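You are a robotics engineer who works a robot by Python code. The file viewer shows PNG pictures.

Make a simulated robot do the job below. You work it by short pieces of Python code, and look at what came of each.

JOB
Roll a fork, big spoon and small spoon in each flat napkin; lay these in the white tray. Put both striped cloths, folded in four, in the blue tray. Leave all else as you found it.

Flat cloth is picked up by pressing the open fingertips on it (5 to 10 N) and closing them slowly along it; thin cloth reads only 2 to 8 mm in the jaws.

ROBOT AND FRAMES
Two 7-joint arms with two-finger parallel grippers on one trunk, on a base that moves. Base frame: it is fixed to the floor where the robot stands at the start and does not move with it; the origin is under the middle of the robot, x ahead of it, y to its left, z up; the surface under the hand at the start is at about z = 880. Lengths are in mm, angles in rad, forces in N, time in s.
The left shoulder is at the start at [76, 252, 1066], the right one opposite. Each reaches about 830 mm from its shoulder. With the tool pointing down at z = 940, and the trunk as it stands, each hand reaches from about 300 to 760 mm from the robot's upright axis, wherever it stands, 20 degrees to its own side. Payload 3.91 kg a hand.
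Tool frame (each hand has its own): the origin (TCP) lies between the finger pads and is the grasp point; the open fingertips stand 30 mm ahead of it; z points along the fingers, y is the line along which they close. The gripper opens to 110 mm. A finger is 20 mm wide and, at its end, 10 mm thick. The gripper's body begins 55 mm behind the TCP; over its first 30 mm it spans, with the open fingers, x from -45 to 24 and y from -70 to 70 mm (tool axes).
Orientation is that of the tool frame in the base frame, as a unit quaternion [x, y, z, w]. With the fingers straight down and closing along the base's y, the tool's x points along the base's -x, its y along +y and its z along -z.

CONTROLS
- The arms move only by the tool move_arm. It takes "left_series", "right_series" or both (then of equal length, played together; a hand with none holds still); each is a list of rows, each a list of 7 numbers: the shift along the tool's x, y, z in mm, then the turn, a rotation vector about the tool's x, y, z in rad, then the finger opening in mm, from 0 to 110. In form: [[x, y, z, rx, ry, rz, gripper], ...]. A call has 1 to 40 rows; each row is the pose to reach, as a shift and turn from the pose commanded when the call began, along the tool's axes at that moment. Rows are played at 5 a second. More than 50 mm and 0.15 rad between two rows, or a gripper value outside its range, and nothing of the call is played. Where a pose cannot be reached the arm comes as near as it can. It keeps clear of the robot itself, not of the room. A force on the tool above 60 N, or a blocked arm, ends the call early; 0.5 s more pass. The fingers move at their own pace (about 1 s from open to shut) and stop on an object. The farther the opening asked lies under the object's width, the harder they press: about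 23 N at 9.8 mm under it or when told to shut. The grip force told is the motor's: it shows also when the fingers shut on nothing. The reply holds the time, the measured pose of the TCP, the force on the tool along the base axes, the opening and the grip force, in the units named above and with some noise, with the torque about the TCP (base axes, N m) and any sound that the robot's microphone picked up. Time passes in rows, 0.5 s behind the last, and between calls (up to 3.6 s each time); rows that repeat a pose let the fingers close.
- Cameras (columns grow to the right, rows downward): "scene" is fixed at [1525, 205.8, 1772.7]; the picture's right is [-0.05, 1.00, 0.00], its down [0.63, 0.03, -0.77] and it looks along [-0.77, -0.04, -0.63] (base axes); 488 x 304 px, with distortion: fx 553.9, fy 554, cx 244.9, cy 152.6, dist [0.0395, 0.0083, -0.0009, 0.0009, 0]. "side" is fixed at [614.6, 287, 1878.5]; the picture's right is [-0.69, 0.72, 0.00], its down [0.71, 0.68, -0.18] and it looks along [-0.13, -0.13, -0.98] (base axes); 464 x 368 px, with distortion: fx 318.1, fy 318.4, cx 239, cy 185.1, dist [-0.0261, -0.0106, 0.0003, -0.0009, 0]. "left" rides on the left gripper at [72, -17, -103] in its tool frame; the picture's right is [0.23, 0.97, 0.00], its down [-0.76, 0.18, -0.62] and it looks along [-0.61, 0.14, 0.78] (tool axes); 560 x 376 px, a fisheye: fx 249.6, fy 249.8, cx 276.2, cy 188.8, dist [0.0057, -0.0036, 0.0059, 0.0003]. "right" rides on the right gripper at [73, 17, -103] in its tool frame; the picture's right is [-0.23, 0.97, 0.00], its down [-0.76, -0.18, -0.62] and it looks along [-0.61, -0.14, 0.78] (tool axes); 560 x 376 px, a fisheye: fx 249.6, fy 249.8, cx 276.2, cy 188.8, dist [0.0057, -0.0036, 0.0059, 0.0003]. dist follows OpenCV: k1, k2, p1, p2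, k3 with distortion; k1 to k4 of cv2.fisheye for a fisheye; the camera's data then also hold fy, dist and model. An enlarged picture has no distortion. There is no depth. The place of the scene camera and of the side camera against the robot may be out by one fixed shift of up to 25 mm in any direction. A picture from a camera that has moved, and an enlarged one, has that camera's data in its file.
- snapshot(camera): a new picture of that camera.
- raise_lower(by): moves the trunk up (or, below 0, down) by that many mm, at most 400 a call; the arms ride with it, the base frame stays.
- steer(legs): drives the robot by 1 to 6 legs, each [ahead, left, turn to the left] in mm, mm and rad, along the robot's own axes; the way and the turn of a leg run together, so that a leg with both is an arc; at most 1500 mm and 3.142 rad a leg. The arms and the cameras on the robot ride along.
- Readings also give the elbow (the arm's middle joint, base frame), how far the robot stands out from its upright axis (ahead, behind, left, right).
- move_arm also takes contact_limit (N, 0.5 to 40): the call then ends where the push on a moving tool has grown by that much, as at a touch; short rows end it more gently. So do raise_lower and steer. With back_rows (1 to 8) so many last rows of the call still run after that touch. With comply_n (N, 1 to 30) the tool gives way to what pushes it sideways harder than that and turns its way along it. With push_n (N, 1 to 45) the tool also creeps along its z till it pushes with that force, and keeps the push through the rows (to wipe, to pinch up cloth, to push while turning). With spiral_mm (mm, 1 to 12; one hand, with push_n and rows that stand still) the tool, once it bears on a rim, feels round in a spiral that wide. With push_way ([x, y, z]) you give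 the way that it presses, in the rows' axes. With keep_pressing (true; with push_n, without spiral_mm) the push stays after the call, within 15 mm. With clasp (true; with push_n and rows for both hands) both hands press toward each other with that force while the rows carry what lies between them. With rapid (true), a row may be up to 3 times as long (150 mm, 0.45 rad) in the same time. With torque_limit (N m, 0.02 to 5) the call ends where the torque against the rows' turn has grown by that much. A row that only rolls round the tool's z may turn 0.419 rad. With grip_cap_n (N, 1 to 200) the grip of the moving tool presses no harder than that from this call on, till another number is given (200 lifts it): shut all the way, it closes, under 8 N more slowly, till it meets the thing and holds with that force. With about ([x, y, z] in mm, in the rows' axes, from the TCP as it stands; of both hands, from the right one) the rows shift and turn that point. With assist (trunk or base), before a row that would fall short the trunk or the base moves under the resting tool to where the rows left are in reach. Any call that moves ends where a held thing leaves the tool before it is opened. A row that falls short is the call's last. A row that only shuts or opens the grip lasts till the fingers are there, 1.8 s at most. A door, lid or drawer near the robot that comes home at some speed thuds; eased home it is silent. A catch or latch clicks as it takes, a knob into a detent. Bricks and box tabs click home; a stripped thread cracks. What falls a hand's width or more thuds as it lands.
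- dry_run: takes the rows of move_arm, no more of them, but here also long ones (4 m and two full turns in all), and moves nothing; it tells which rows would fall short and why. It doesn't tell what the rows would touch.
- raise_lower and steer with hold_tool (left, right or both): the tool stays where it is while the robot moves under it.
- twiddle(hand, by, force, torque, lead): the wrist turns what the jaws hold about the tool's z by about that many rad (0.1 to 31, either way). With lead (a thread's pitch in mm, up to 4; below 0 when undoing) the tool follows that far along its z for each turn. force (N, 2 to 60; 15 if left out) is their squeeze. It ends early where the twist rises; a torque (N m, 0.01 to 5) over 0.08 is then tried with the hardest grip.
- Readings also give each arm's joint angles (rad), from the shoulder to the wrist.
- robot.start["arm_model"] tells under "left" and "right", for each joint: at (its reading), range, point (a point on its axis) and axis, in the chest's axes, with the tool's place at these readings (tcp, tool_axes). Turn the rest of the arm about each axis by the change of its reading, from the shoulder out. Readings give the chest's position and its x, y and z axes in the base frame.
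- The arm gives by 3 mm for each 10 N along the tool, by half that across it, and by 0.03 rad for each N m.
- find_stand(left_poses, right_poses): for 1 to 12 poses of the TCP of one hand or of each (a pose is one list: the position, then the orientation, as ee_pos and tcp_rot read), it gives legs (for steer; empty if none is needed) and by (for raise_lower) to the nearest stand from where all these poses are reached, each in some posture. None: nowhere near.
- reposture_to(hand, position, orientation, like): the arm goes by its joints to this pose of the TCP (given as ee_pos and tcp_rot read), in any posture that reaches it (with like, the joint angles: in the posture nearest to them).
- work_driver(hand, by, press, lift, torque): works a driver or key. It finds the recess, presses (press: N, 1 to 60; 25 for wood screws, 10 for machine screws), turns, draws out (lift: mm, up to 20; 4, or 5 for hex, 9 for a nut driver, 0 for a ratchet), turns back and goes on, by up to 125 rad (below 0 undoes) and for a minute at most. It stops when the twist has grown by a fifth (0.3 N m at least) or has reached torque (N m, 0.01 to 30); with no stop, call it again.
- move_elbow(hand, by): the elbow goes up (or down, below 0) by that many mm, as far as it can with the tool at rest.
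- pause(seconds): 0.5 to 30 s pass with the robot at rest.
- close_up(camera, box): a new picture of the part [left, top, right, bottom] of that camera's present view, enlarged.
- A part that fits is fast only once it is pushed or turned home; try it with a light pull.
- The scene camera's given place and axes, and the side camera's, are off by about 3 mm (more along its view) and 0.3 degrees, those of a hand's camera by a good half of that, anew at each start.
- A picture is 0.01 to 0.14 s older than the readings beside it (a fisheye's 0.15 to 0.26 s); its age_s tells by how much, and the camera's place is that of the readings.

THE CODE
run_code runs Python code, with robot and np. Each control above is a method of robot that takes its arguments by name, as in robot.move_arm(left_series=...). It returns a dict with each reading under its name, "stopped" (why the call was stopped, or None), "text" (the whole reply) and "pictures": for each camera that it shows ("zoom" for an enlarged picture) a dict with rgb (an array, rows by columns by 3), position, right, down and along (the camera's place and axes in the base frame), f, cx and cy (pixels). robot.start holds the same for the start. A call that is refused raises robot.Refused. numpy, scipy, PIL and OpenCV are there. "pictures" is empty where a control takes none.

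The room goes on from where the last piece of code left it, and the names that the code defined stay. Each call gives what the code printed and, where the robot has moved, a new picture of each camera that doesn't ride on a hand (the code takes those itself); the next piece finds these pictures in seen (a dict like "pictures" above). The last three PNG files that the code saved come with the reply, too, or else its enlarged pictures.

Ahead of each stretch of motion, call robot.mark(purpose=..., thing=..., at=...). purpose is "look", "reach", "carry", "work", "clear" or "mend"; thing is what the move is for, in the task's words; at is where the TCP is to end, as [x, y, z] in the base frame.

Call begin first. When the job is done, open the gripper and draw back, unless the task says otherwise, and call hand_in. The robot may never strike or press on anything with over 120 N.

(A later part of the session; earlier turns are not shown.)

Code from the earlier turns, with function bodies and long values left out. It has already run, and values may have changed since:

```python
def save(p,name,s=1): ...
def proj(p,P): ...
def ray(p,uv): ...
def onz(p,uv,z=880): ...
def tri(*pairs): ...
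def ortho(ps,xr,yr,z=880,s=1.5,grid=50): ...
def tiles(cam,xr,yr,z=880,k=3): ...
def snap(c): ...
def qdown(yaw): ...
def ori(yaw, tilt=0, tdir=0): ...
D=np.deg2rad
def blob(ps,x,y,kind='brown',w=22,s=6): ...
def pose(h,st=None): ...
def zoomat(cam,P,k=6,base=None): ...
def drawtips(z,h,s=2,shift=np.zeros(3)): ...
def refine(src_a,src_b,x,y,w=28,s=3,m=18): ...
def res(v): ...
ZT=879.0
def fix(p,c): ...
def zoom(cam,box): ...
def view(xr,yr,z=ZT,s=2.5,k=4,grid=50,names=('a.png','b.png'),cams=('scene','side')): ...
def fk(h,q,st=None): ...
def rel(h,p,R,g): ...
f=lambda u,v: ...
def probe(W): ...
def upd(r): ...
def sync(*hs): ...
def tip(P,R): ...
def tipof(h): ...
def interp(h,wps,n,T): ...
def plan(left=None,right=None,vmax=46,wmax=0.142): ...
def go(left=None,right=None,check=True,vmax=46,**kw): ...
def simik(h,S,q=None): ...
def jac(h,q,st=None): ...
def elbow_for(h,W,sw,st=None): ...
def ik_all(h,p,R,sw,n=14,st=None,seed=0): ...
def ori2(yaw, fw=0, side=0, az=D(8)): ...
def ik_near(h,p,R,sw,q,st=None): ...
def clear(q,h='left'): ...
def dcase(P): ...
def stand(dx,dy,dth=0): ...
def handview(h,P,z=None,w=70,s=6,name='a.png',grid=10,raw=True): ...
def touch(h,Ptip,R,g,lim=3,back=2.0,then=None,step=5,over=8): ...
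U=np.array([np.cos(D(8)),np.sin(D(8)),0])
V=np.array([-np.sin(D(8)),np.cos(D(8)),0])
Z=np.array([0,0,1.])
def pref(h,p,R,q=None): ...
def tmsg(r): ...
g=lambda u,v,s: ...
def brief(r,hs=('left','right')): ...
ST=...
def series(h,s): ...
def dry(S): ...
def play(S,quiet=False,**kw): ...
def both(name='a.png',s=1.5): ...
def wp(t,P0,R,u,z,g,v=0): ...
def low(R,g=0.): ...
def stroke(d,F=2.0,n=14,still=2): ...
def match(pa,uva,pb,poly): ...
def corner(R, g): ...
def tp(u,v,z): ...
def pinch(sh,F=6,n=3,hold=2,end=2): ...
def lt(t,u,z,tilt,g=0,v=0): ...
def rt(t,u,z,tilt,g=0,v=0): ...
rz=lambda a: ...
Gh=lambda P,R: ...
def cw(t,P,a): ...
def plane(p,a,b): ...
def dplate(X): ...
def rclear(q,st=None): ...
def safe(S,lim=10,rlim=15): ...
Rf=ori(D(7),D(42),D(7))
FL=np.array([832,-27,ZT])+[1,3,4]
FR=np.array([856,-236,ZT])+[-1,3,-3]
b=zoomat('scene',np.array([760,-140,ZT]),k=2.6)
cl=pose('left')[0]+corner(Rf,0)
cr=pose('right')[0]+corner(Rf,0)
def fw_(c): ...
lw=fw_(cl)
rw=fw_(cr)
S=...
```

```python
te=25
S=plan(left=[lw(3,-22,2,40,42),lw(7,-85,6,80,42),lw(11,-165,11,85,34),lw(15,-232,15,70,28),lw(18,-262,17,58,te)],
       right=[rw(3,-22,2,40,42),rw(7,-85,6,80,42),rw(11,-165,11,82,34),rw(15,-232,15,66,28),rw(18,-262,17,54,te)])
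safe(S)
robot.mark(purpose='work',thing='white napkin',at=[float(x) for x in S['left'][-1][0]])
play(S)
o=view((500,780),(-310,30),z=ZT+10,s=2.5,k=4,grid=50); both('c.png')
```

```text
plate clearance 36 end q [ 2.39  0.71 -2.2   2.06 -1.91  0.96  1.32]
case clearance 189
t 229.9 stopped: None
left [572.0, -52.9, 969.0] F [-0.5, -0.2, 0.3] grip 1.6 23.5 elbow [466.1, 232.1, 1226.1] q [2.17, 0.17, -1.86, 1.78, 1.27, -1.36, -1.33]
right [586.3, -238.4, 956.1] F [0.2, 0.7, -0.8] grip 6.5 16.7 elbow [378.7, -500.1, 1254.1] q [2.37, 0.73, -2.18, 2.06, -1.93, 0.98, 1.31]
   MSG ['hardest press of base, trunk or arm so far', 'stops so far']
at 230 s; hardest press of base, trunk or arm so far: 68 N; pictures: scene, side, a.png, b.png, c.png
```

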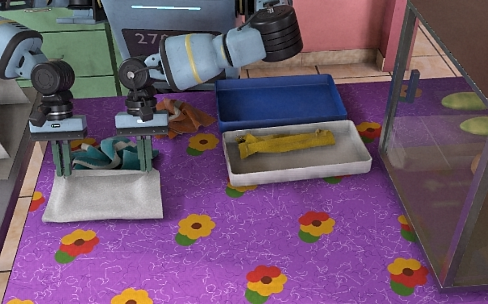

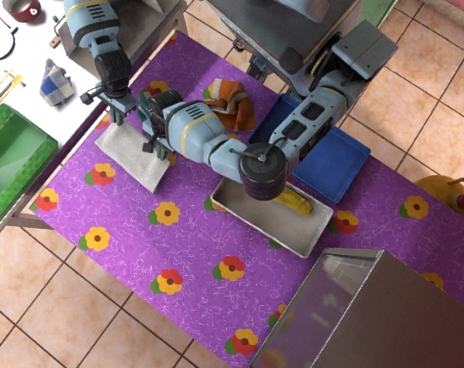

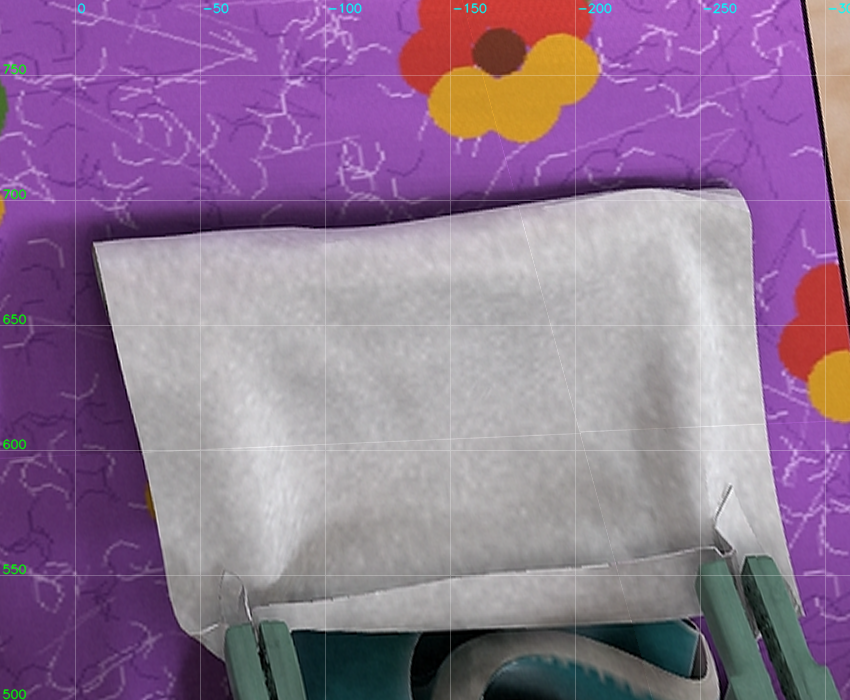

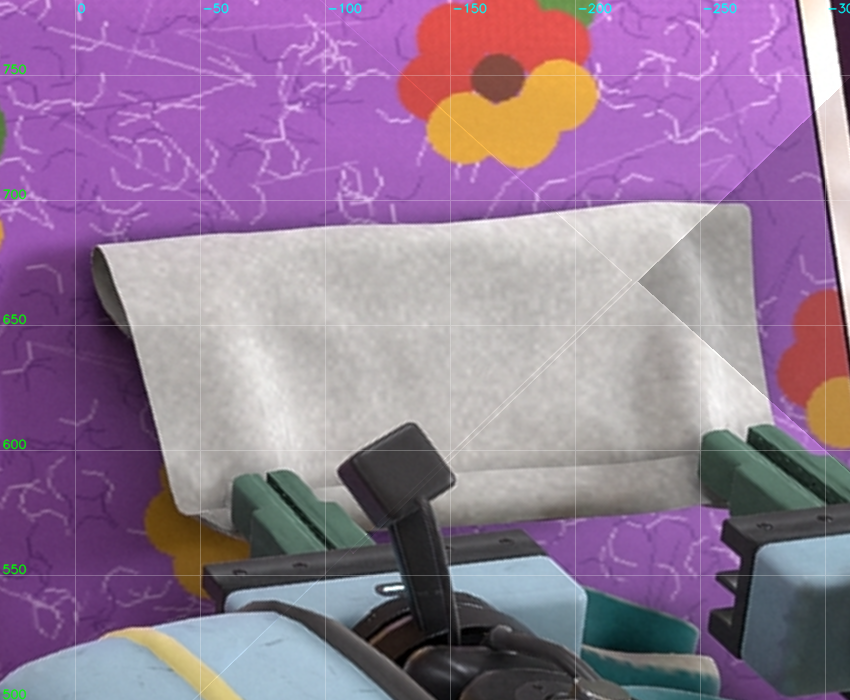

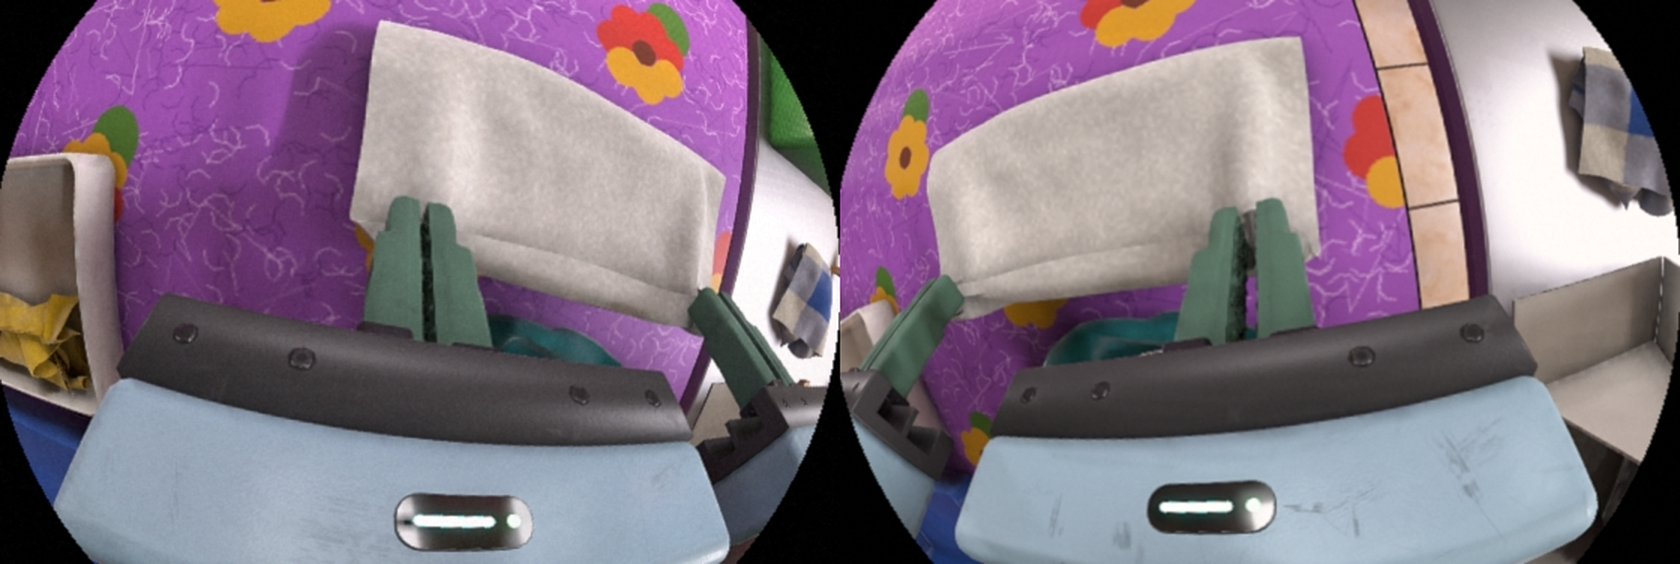

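```python
S=plan(left=[lw(2,-274,18,42,te),lw(5,-278,18,15,te)],right=[rw(2,-275,18,40,21),rw(5,-279,18,15,12)])
safe(S,rlim=8)
robot.mark(purpose='work',thing='white napkin',at=[float(x) for x in S['left'][-1][0]])
play(S)
o=view((500,780),(-310,30),z=ZT+10,s=2.5,k=4,grid=50); both('c.png')
```

```text
plate clearance 36 end q [ 2.31  0.66 -2.19  1.93 -1.67  1.    1.13]
case clearance 189
t 231.2 stopped: None
left [556.2, -54.4, 926.0] F [-0.5, -0.5, 0.5] grip 1.6 23.0 elbow [469.9, 226.0, 1201.1] q [2.1, 0.15, -1.92, 1.81, 1.18, -1.34, -1.24]
right [575.9, -238.5, 916.7] F [0.0, 0.3, 0.1] grip 6.5 16.6 elbow [397.0, -482.0, 1239.9] q [2.3, 0.66, -2.19, 1.93, -1.68, 1.0, 1.14]
   MSG ['hardest press of base, trunk or arm so far', 'stops so far']
at 231 s; hardest press of base, trunk or arm so far: 68 N; pictures: scene, side, a.png, b.png, c.png
```

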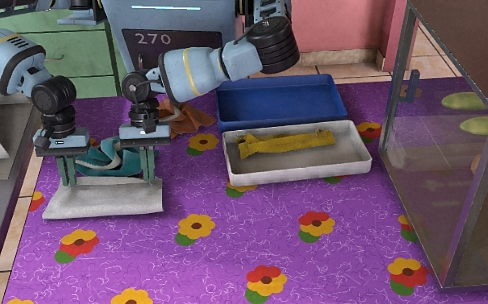

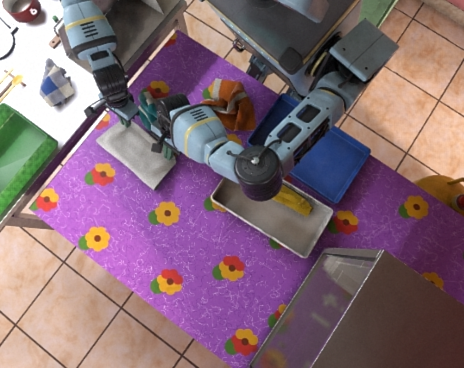

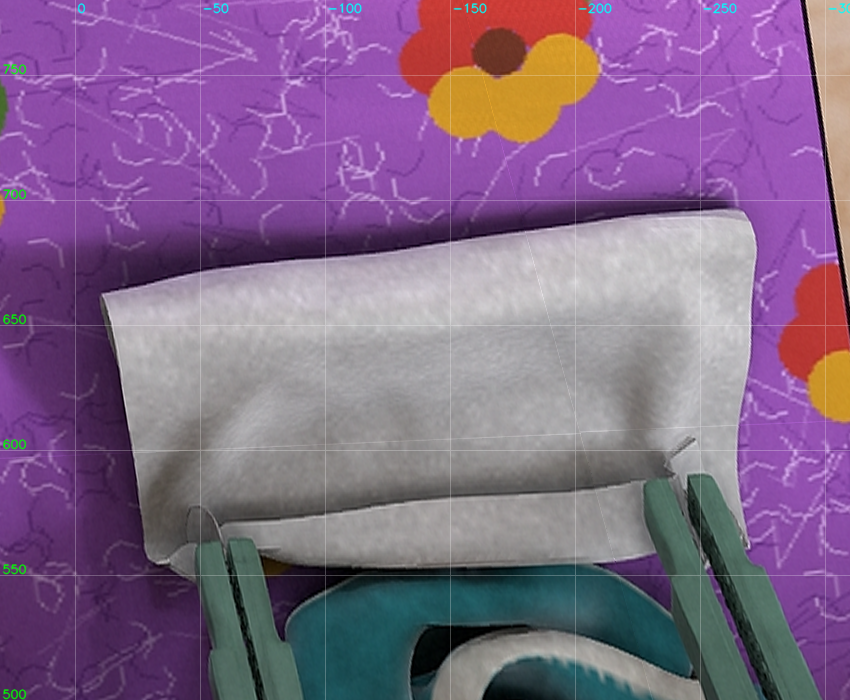

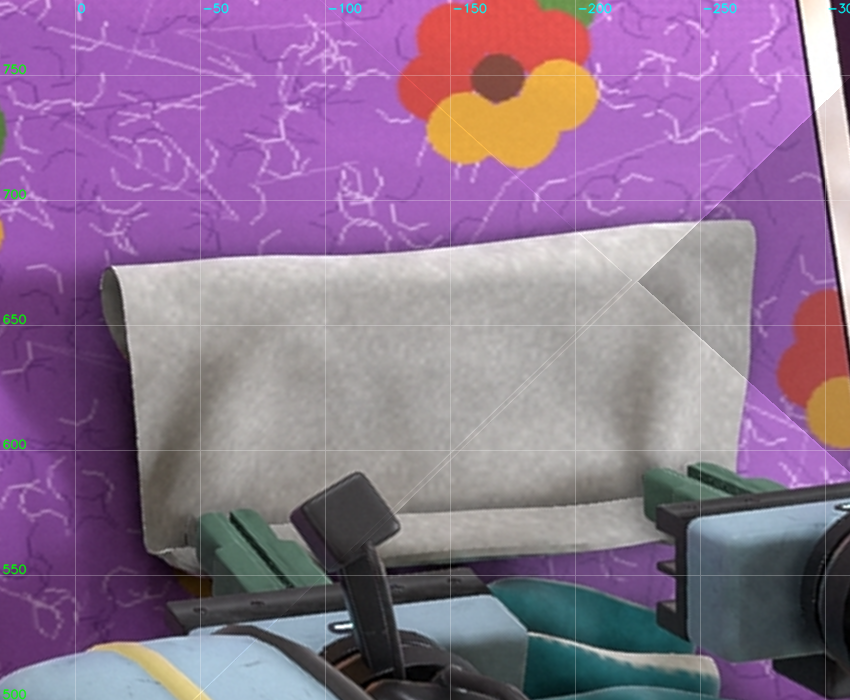

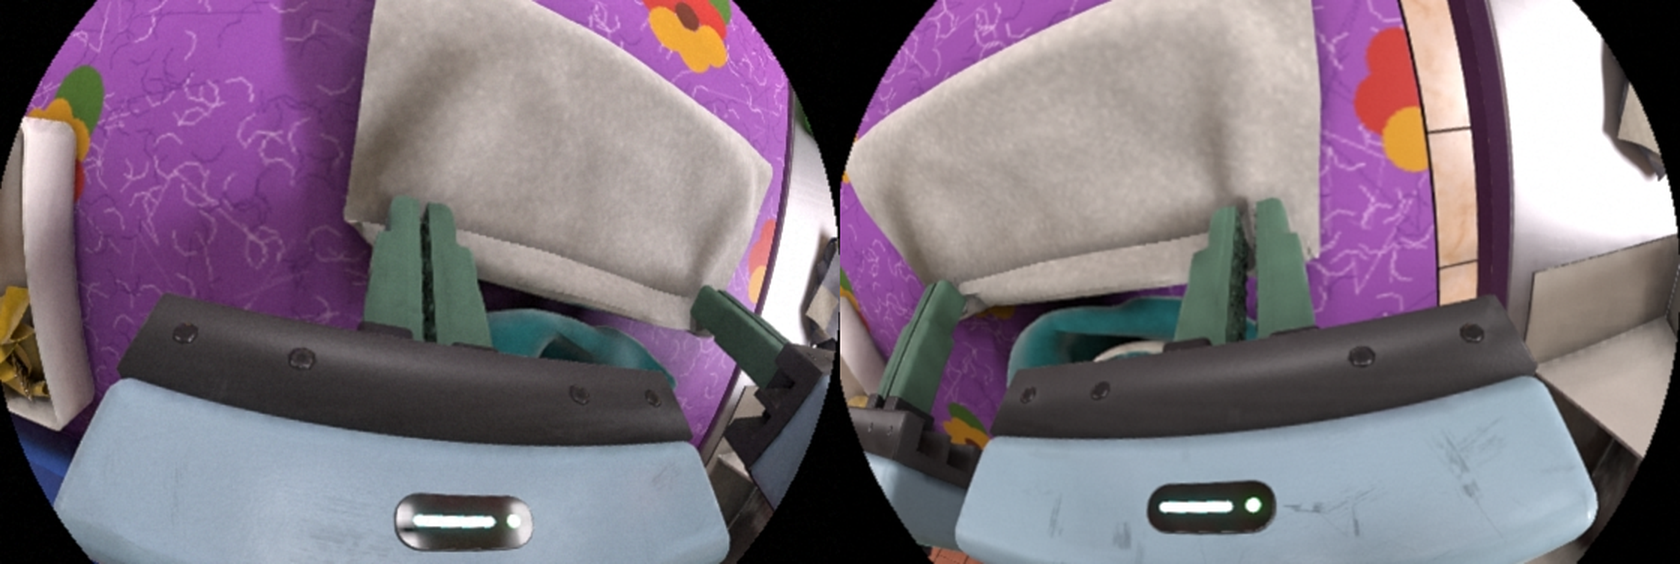

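```python
Rb=ori2(D(94.5),D(0),D(-13),az=D(4.5)); GB=np.array([654.5+2,-150+3,ZT+7])
pb=Gh(GB,Rb); print(pb,pref('left',pb,Rb))
Rpark=ori(D(10),D(5),D(10))
S=plan(left=[lw(1,-278,18,15,te,12),lw(2.5,-278,18,16,te,22),lw(4.5,-284,18,38,22,28),(10,np.array([590,-80,985.]),ori2(D(48),D(9),D(-5)),50),(17,pb+Z*42,Rb,76)],
       right=[rw(1,-279,18,15,12,14),rw(2.5,-279,18,16,12,24),rw(4.5,-283,18,40,11,28),(10,np.array([565,-290,1010.]),Rpark,28),(17,np.array([520,-300,1045.]),Rpark,28)])
print(len(S['left'])); safe(S,rlim=8)
print(min(np.linalg.norm(a[0]-b[0]) for a,b in zip(S['left'],S['right'])))
```

```text
[ 656.65855006 -149.0145695   917.25566143] [ 2.06251583 -0.17901994 -2.05027045  0.84383918  2.10634142 -1.07491407
 -0.5886372 ]
21
plate clearance 35 end q [ 2.59  0.91 -2.12  2.07 -1.33  1.31  0.85]
case clearance 188
187.14502821114468
at 231 s; hardest press of base, trunk or arm so far: 68 N; pictures: scene, side
```

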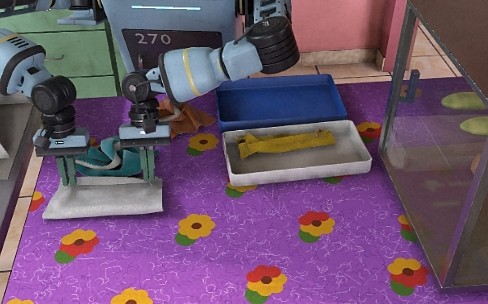

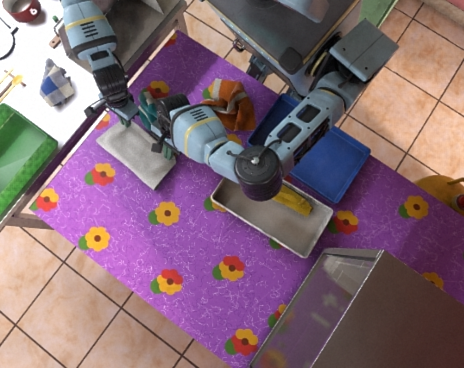

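```python
S=plan(left=[lw(1,-278,18,15,te,12),lw(2.5,-278,18,16,te,22),lw(4.5,-284,18,38,22,28),(10,np.array([590,-80,985.]),ori2(D(48),D(9),D(-5)),50),(17,pb+Z*42,Rb,76)],
       right=[rw(1,-279,18,15,12,14),rw(2.5,-279,18,16,12,24),rw(4.5,-283,18,40,11,28),(10,np.array([570,-295,1010.]),Rpark,28),(17,np.array([570,-320,1045.]),Rpark,28)])
safe(S,rlim=8)
robot.mark(purpose='reach',thing='white napkin roll',at=[float(x) for x in pb])
play(S)
o=view((500,780),(-310,30),z=ZT+10,s=2.5,k=4,grid=50); both('c.png')
```

```text
plate clearance 35 end q [ 2.54  0.87 -2.11  1.87 -1.31  1.32  0.7 ]
case clearance 188
t 241.3 stopped: None
left [657.6, -150.6, 956.4] F [-0.9, -0.5, 0.3] grip 76.3 0.1 elbow [462.0, 132.0, 1155.1] q [1.93, -0.13, -1.59, 0.85, 1.66, -1.34, -0.52]
right [569.6, -318.8, 1040.7] F [0.0, 0.3, -0.2] grip 27.5 0.0 elbow [334.9, -534.0, 1282.1] q [2.53, 0.87, -2.12, 1.87, -1.32, 1.31, 0.7]
   MSG ['hardest press of base, trunk or arm so far', 'stops so far']
at 241 s; hardest press of base, trunk or arm so far: 68 N; pictures: scene, side, a.png, b.png, c.png
```

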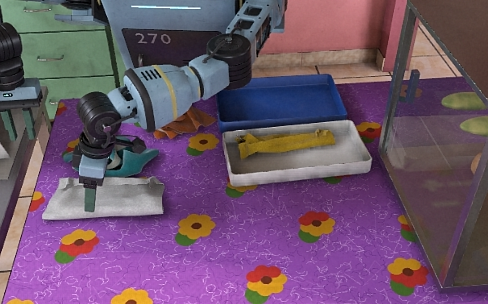

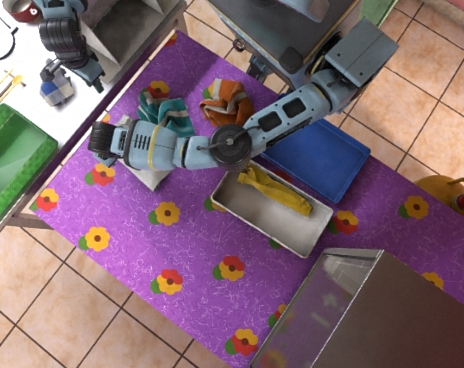

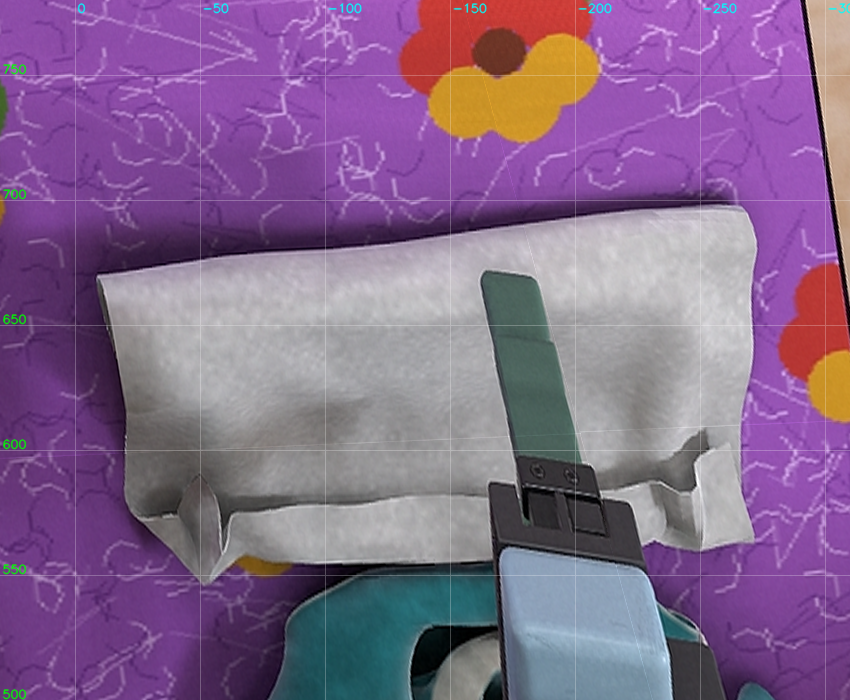

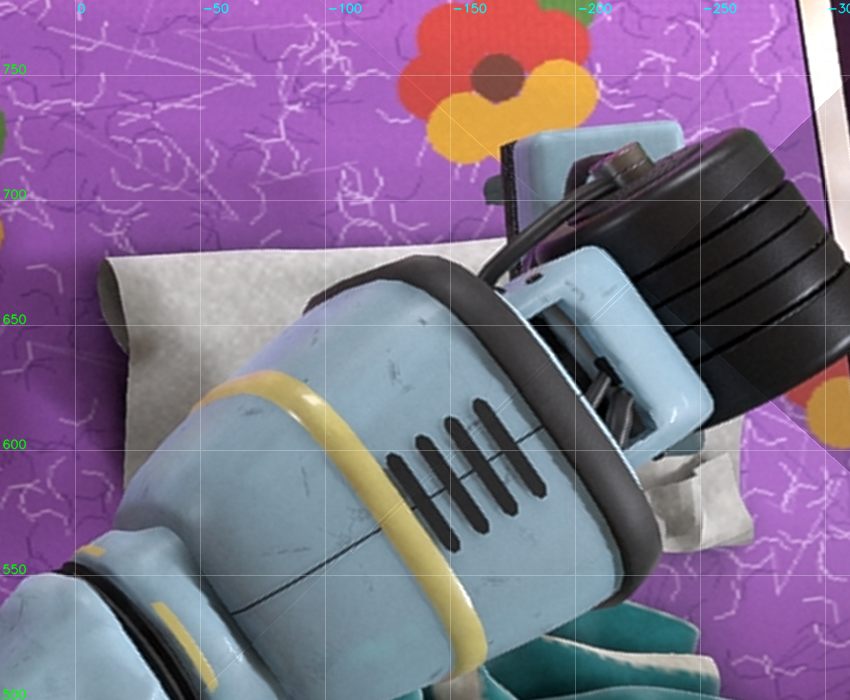

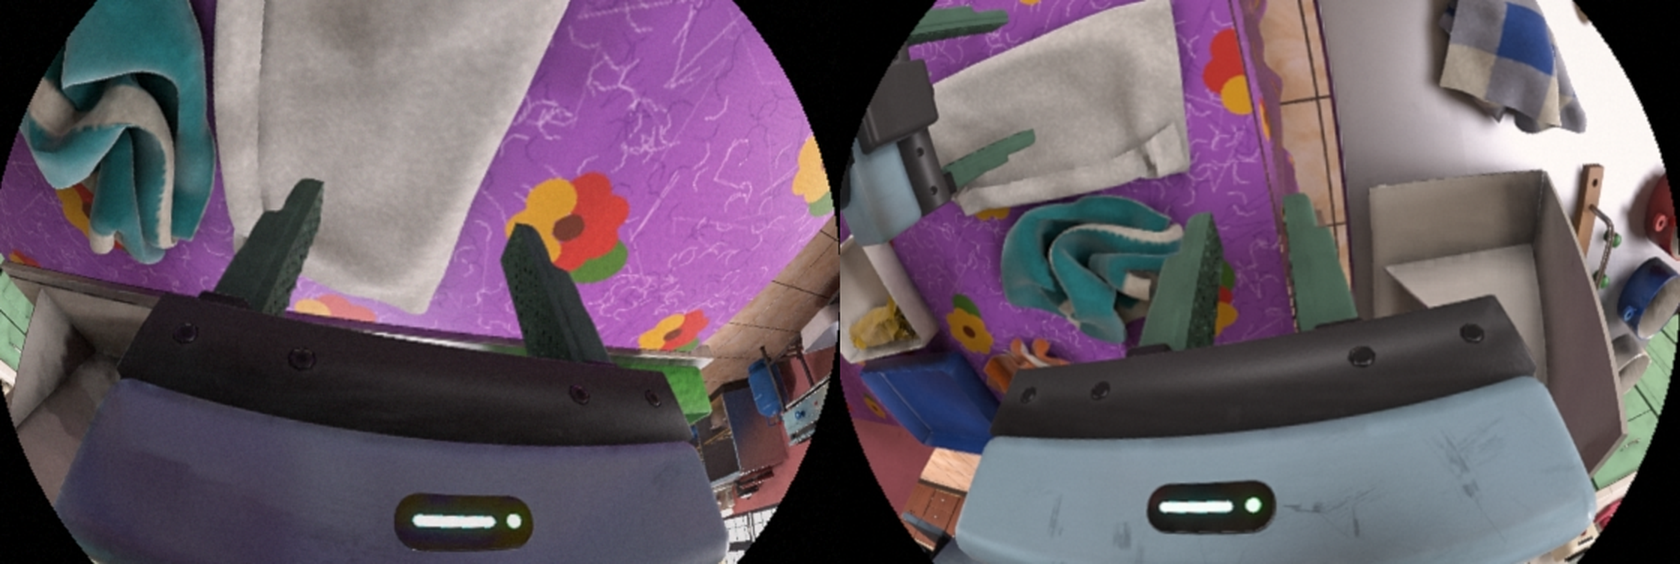

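```python
GB=np.array([654,-146,ZT+8.]); pb=Gh(GB,Rb)
robot.mark(purpose='reach',thing='white napkin roll',at=[float(x) for x in pb])
r=touch('left',pb+Rb.apply([0,0,30]),Rb,82,lim=3,back=2.0,then=None,step=6,over=4)
print((pose('left')[0]+corner(Rb,0)).round(1))
a=zoomat('scene',GB,k=4); save(a['rgb'],'a.png',1.8); both('c.png')
```

```text
t 243.9 stopped: stopped in row 9 (left hand): the force on the tool changed by as much as was asked; the commanded pose now lies on the row's line, as far along as the tool got
left [654.2, -149.2, 914.6] F [-0.7, -0.2, 1.7] grip 82.3 0.0 elbow [461.1, 132.8, 1135.1] q [1.88, -0.13, -1.65, 0.85, 1.65, -1.26, -0.52]
   MSG ['hardest press of base, trunk or arm so far', 'stops so far', 'stopped in row 9 (left hand)']
tip [ 654.5 -155.8  885.3]
[ 654.  -147.2  883.3]
at 244 s; hardest press of base, trunk or arm so far: 68 N; pictures: scene, side, a.png, c.png
```

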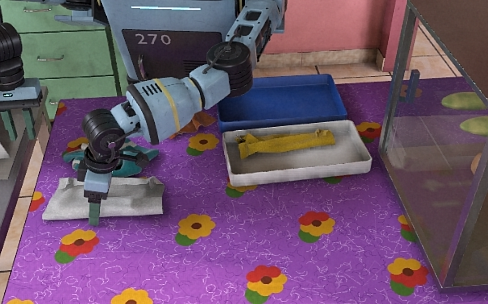

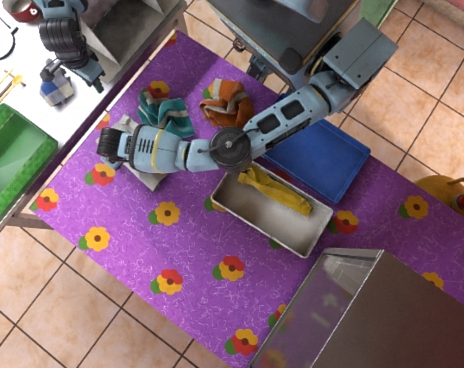

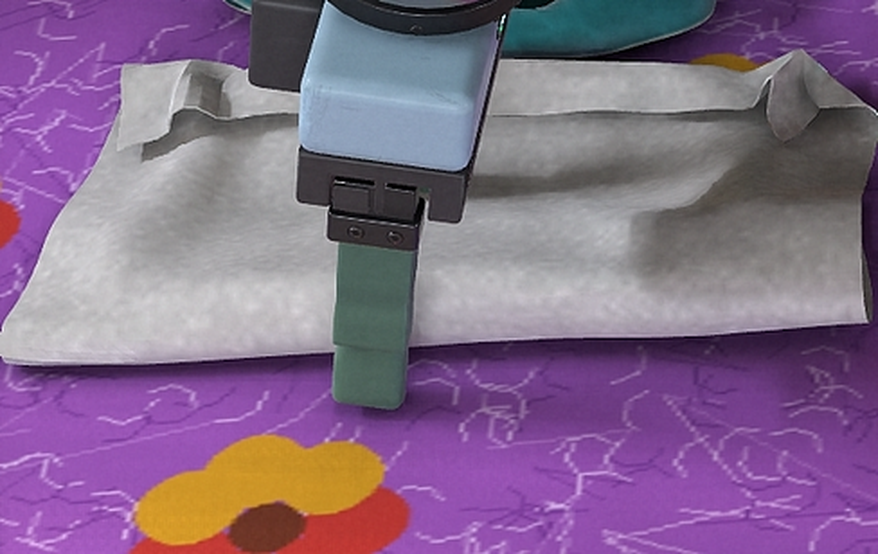

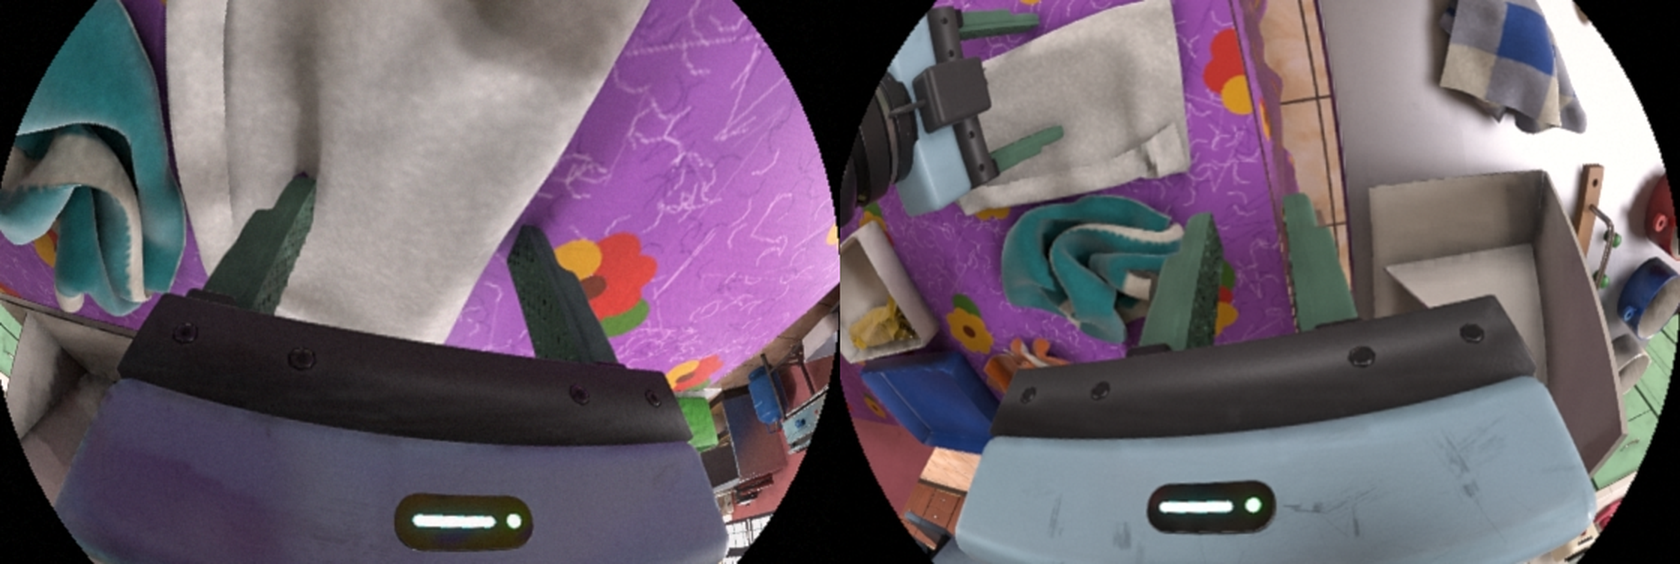

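```python
p0=pose('left')[0]+Z*2.2
robot.mark(purpose='reach',thing='white napkin roll',at=[float(x) for x in p0])
play({'left':[(p0,Rb,float(gg)) for gg in(70,55,40,25,10,0,0)]})
a=zoomat('scene',GB,k=3.5); save(a['rgb'],'a.png',1.8); both('c.png')
```

```text
t 255.7 stopped: None
left [654.7, -149.2, 917.4] F [-1.0, -0.6, 1.9] grip 8.3 18.4 elbow [461.8, 133.0, 1136.1] q [1.89, -0.13, -1.64, 0.85, 1.66, -1.27, -0.52]
   MSG ['left_mean force', 'right_mean force', 'hardest press of base, trunk or arm so far', 'stops so far']
at 256 s; hardest press of base, trunk or arm so far: 68 N; pictures: scene, side, a.png, c.png
```

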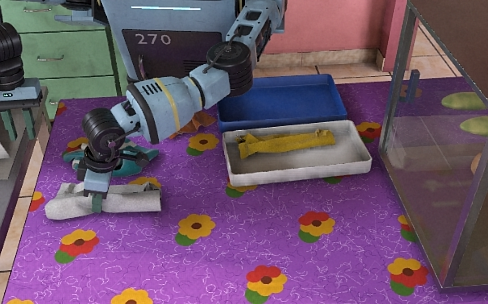

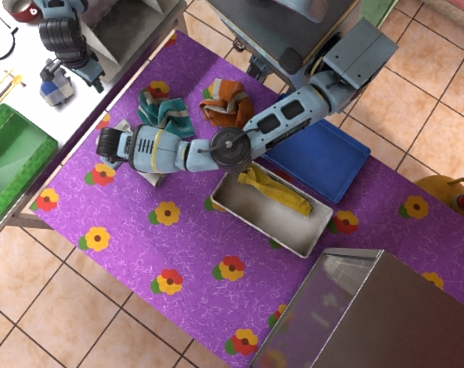

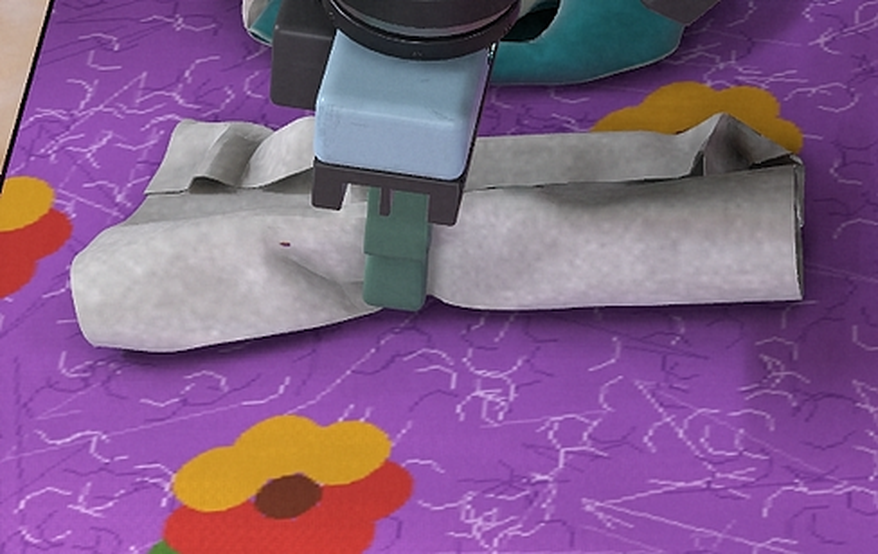

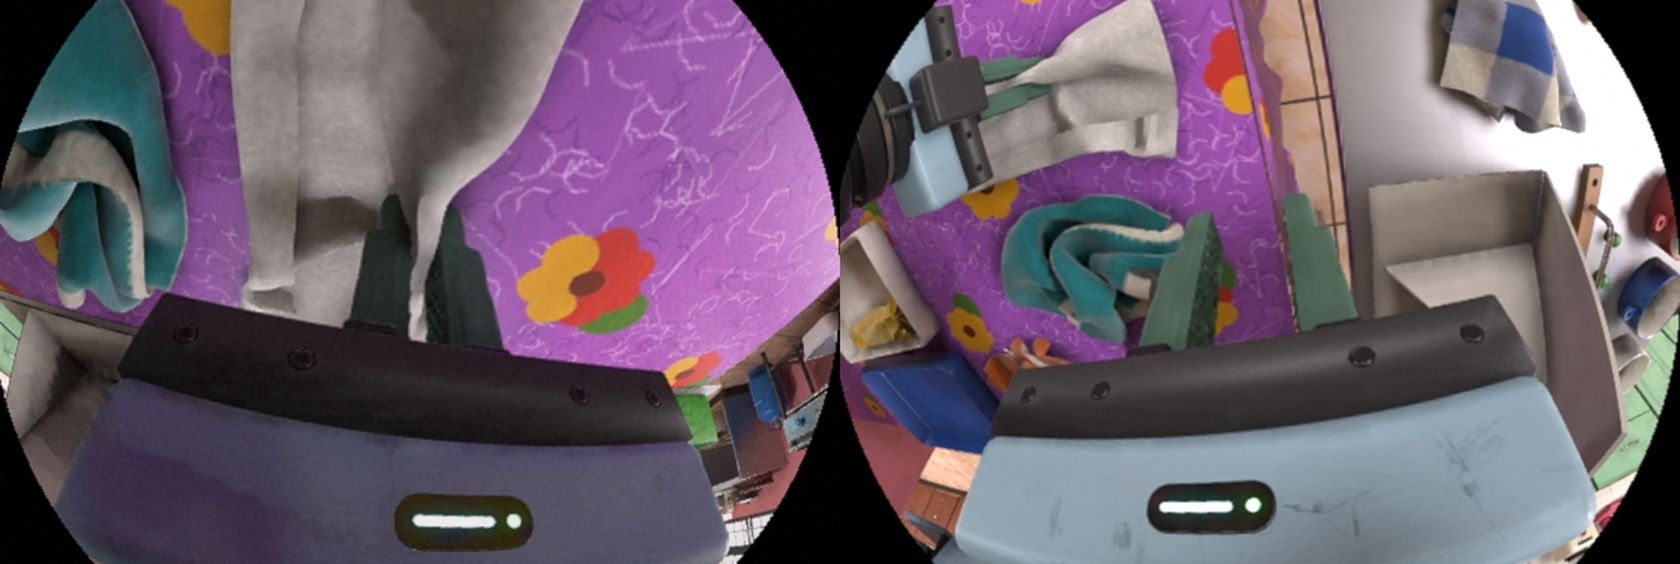

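```python
robot.mark(purpose='carry',thing='white napkin roll',at=[470.,288.,930.])
p0=pose('left')[0]
S=plan(left=[(3,p0+Z*28-U*4,Rb,0),(7,p0+Z*88-U*18+V*14,Rb,0)]); safe(S); play(S)
a=zoomat('scene',GB+Z*60,k=3); save(a['rgb'],'a.png',1.8); both('c.png')
```

```text
case clearance 255
t 258.1 stopped: None
left [635.4, -137.1, 1005.0] F [-1.0, -0.4, -1.0] grip 7.9 18.2 elbow [469.1, 167.0, 1183.8] q [2.03, -0.02, -1.58, 1.07, 1.7, -1.38, -0.39]
   MSG ['hardest press of base, trunk or arm so far', 'stops so far']
at 259 s; hardest press of base, trunk or arm so far: 68 N; pictures: scene, side, a.png, c.png
```

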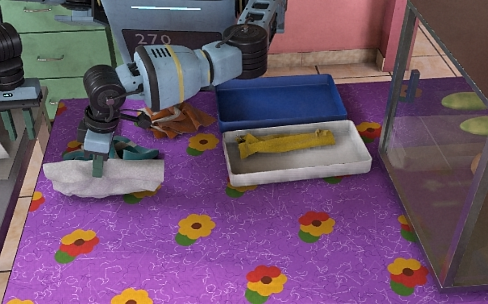

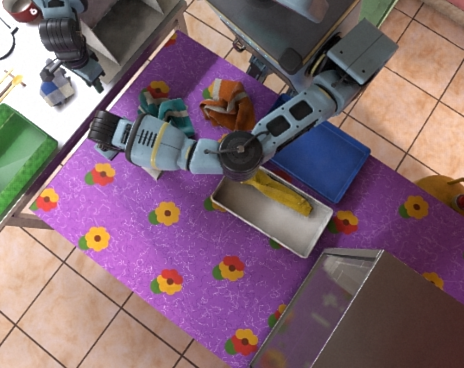

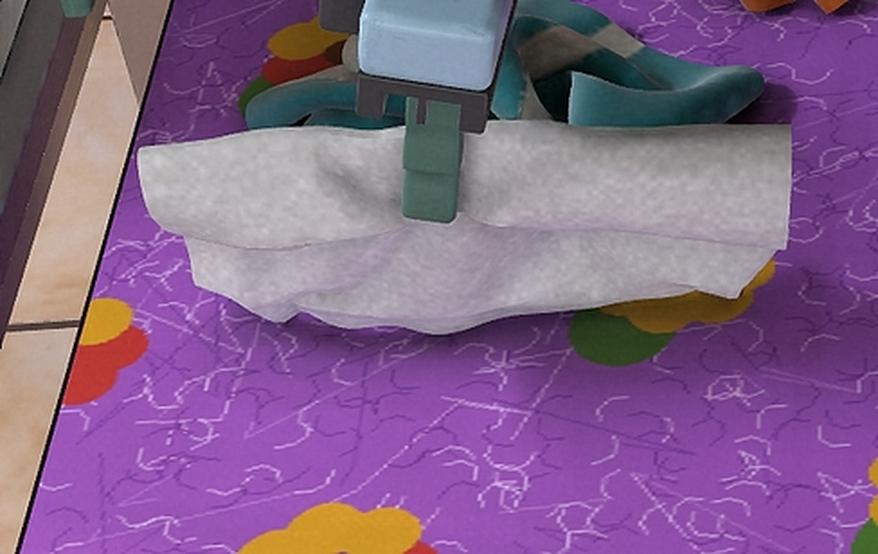

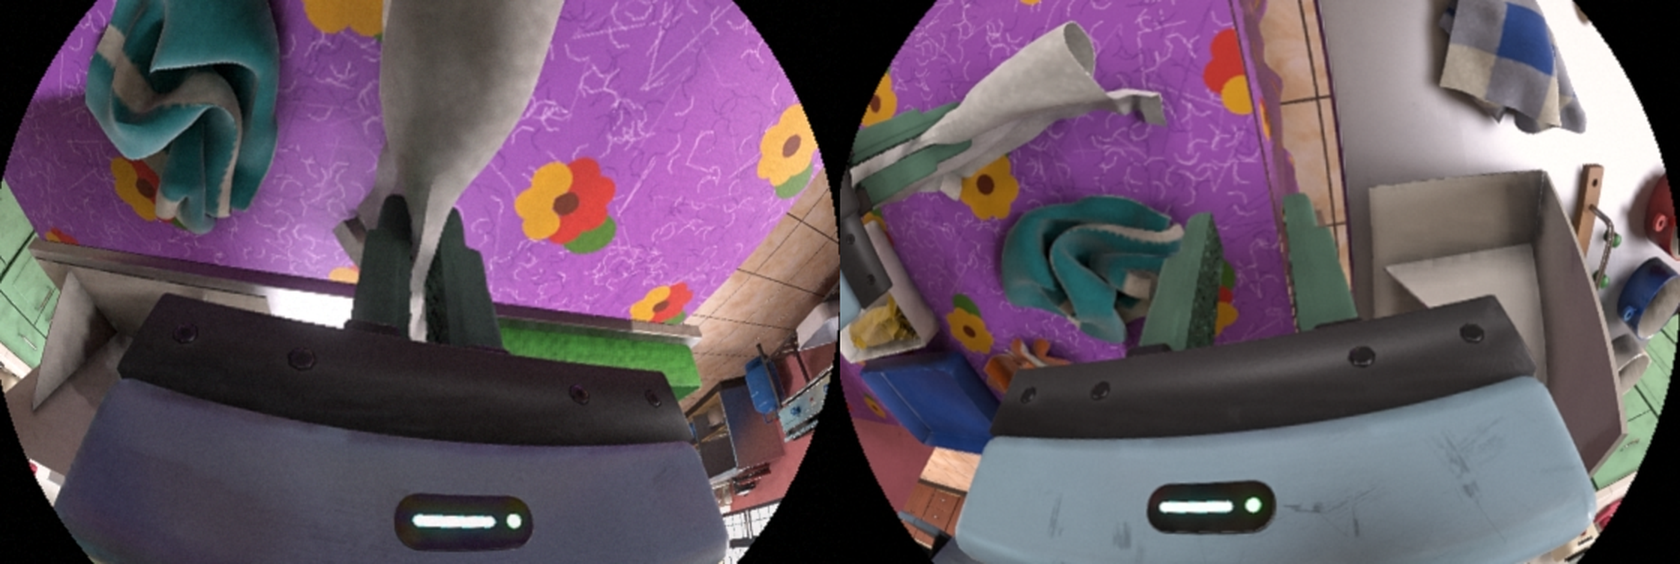

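```python
gp=pose('left')[0]+corner(Rb,0); print(gp)
Ub=np.array([np.cos(D(4.5)),np.sin(D(4.5)),0])
def onplane(p,uv,P0,n):
    d=ray(p,uv)[0]; return p['position']+d*((P0-p['position'])@n)/(d@n)
for nm,uv,off in[('mid',(440,333),-6),('r1',(285,322),-12),('r2',(195,285),-12),('l1',(738,297),-15),('l0',(785,248),15),('r0',(140,150),0),('l00',(790,125),0)]:
    X=onplane(a,g(*uv,1.8),gp-[2,3,4]+Ub*off,Ub); print(nm,(X-(gp-[2,3,4])).round())
Rt=rz(6.8)*Rb
def bw(t,u,z,v=-10,g=0,R=Rt): return (t,Gh(tp(u,v,z),R),R,g)
S=plan(left=[(5,Gh([615,10,1000],rz(3)*Rb),rz(3)*Rb,0),(10,Gh(tp(95,-90,125),Rt),Rt,0),bw(14,80,92),bw(17,66,68),bw(21,30,28),bw(23,15,12)])
safe(S)
for q,e,err in simik('left',S['left'])[::3]: print(q.round(2),e.round(),round(clear(q)),round(err,3))
```

```text
[ 635.24144994 -135.0854305   973.74433857]
mid [ -4. -23. -78.]
r1 [ -5. -88. -75.]
r2 [  -3. -120.  -53.]
l1 [-23. 100. -70.]
l0 [  5. 129. -16.]
r0 [   9. -120.   30.]
l00 [-11. 134.  35.]
case clearance 0
Traceback (most recent call last):
  File "code118", line 10, in <module>
    safe(S)
    ~~~~^^^
  File "code100", line 16, in safe
    return _safe0(S,lim)
  File "code48", line 8, in safe
    print('case clearance',min(cs)); assert min(cs)>lim
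                                            ^^^^^^^^^^^
AssertionError
at 259 s; hardest press of base, trunk or arm so far: 68 N; pictures: none, as the robot has not moved
```

```python
for q,e,err in simik('left',S['left'])[::3]: print(q.round(2),e.round(),round(clear(q)),round(err,3))
ql=np.array(ST['left_joint angles'])
for nm,w in[('a',bw(0,80,92)),('b',bw(0,15,12))]:
    for dth in(0,0.1,0.19):
        st=stand(0,0,dth); ST0=dict(ST); ST.update(st)
        res=[]
        for sw in(50,60,70,80):
            q,mg=ik_near('left',w[1],w[2],D(sw),ql)
            res.append((sw,round(q[2],2),round(clear(q))))
        ST.update(ST0); print(nm,dth,res)
```

```text
[ 2.03  0.01 -1.58  1.12  1.7  -1.37 -0.37] [ 470.  178. 1186.] 245 0.001
[ 2.07  0.3  -1.57  1.44  1.72 -1.39 -0.31] [ 465.  275. 1197.] 147 0.0
[ 2.08  0.63 -1.56  1.7   1.73 -1.42 -0.33] [ 426.  378. 1198.] 42 0.0
[ 2.09  0.97 -1.54  1.86  1.76 -1.46 -0.47] [ 353.  465. 1193.] 9 0.0
[ 2.06  1.17 -1.55  1.92  1.76 -1.46 -0.62] [ 298.  504. 1182.] 17 0.0
[ 2.02  1.25 -1.58  1.97  1.73 -1.41 -0.64] [ 277.  514. 1174.] 19 0.0
[ 1.98  1.28 -1.61  2.04  1.68 -1.35 -0.62] [ 267.  519. 1167.] 26 0.0
[ 1.92  1.33 -1.65  2.14  1.61 -1.28 -0.57] [ 252.  525. 1161.] 40 0.0
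a 0 [(50, np.float64(-2.84), 43), (60, np.float64(-2.67), 33), (70, np.float64(-2.43), 25), (80, np.float64(-2.08), 19)]
a 0.1 [(50, np.float64(-2.66), 47), (60, np.float64(-2.47), 36), (70, np.float64(-2.23), 28), (80, np.float64(-1.93), 23)]
a 0.19 [(50, np.float64(-2.53), 52), (60, np.float64(-2.34), 41), (70, np.float64(-2.11), 34), (80, np.float64(-1.86), 29)]
b 0 [(50, np.float64(-2.93), 52), (60, np.float64(-2.77), 47), (70, np.float64(-2.51), 46), (80, np.float64(-2.05), 46)]
b 0.1 [(50, np.float64(-2.73), 57), (60, np.float64(-2.54), 51), (70, np.float64(-2.29), 49), (80, np.float64(-1.93), 49)]
b 0.19 [(50, np.float64(-2.6), 62), (60, np.float64(-2.41), 56), (70, np.float64(-2.17), 54), (80, np.float64(-1.88), 53)]
at 259 s; hardest press of base, trunk or arm so far: 68 N; pictures: none, as the robot has not moved
```

```python
robot.mark(purpose='carry',thing='white napkin roll',at=[470.,278.,925.])
r=upd(robot.steer(legs=[[5.0,5.6,0.195]])); sync(); brief(r); print(ST['robot x, y, heading'])
S=plan(left=[(5,Gh([600,120,1000],rz(9)*Rb),rz(9)*Rb,0),(9,Gh(tp(88,-45,120),Rt),Rt,0),bw(12,80,100)])
safe(S)
for q,e,err in simik('left',S['left'])[::2]: print(q.round(2),e.round(),round(clear(q)),round(err,3))
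```

```text
t 261.8 stopped: None
left [648.5, -21.3, 1005.1] F [-0.4, -0.6, -0.7] grip 7.9 18.6 elbow [424.9, 244.1, 1184.0] q [2.03, -0.03, -1.58, 1.06, 1.7, -1.38, -0.4]
right [619.4, -212.0, 1040.4] F [0.3, -0.2, -0.1] grip 27.5 0.1 elbow [431.0, -468.0, 1280.1] q [2.54, 0.87, -2.12, 1.87, -1.32, 1.31, 0.7]
   MSG ['hardest press of base, trunk or arm so far', 'stops so far']
[80.9, -34.6, 0.182]
case clearance 24
[ 2.03  0.01 -1.58  1.11  1.71 -1.38 -0.38] [ 424.  256. 1186.] 164 0.001
[ 2.05  0.21 -1.56  1.34  1.72 -1.4  -0.37] [ 411.  320. 1193.] 101 0.0
[ 2.07  0.42 -1.55  1.53  1.74 -1.42 -0.41] [ 382.  386. 1197.] 44 0.0
[ 2.06  0.64 -1.54  1.66  1.76 -1.45 -0.52] [ 340.  445. 1194.] 30 0.0
[ 2.06  0.8  -1.53  1.73  1.78 -1.47 -0.63] [ 300.  483. 1191.] 32 0.0
[ 2.04  0.89 -1.54  1.76  1.76 -1.46 -0.68] [ 279.  499. 1184.] 26 0.0
at 262 s; hardest press of base, trunk or arm so far: 68 N; pictures: scene, side
```

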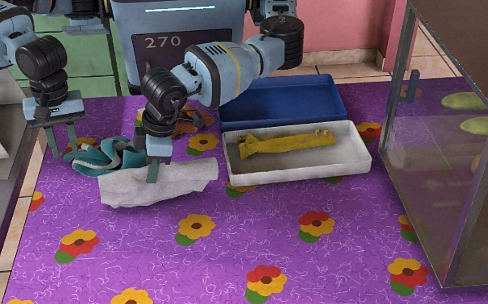

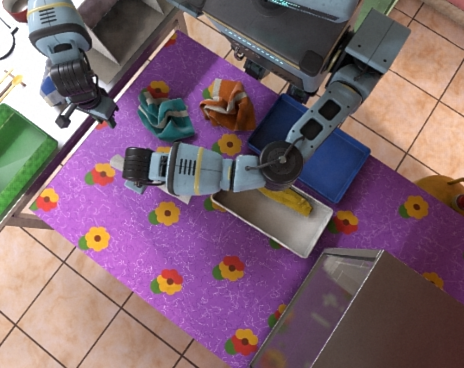

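```python
gp=pose('left')[0]+corner(pose('left')[1],0); print(gp)
pr=snap('right'); z=zoomat('right',gp+[10,-70,-40],k=3,base=pr); save(z['rgb'],'a.png',1.8)
a=zoomat('scene',gp-Z*20,k=3.5); save(a['rgb'],'b.png',1.8)
b=zoomat('side',gp-Z*20,k=4); save(b['rgb'],'c.png',1.8)
```

```text
[647.86830989 -19.33971214 973.84686833]
at 267 s; hardest press of base, trunk or arm so far: 68 N; pictures: a.png, b.png, c.png
```

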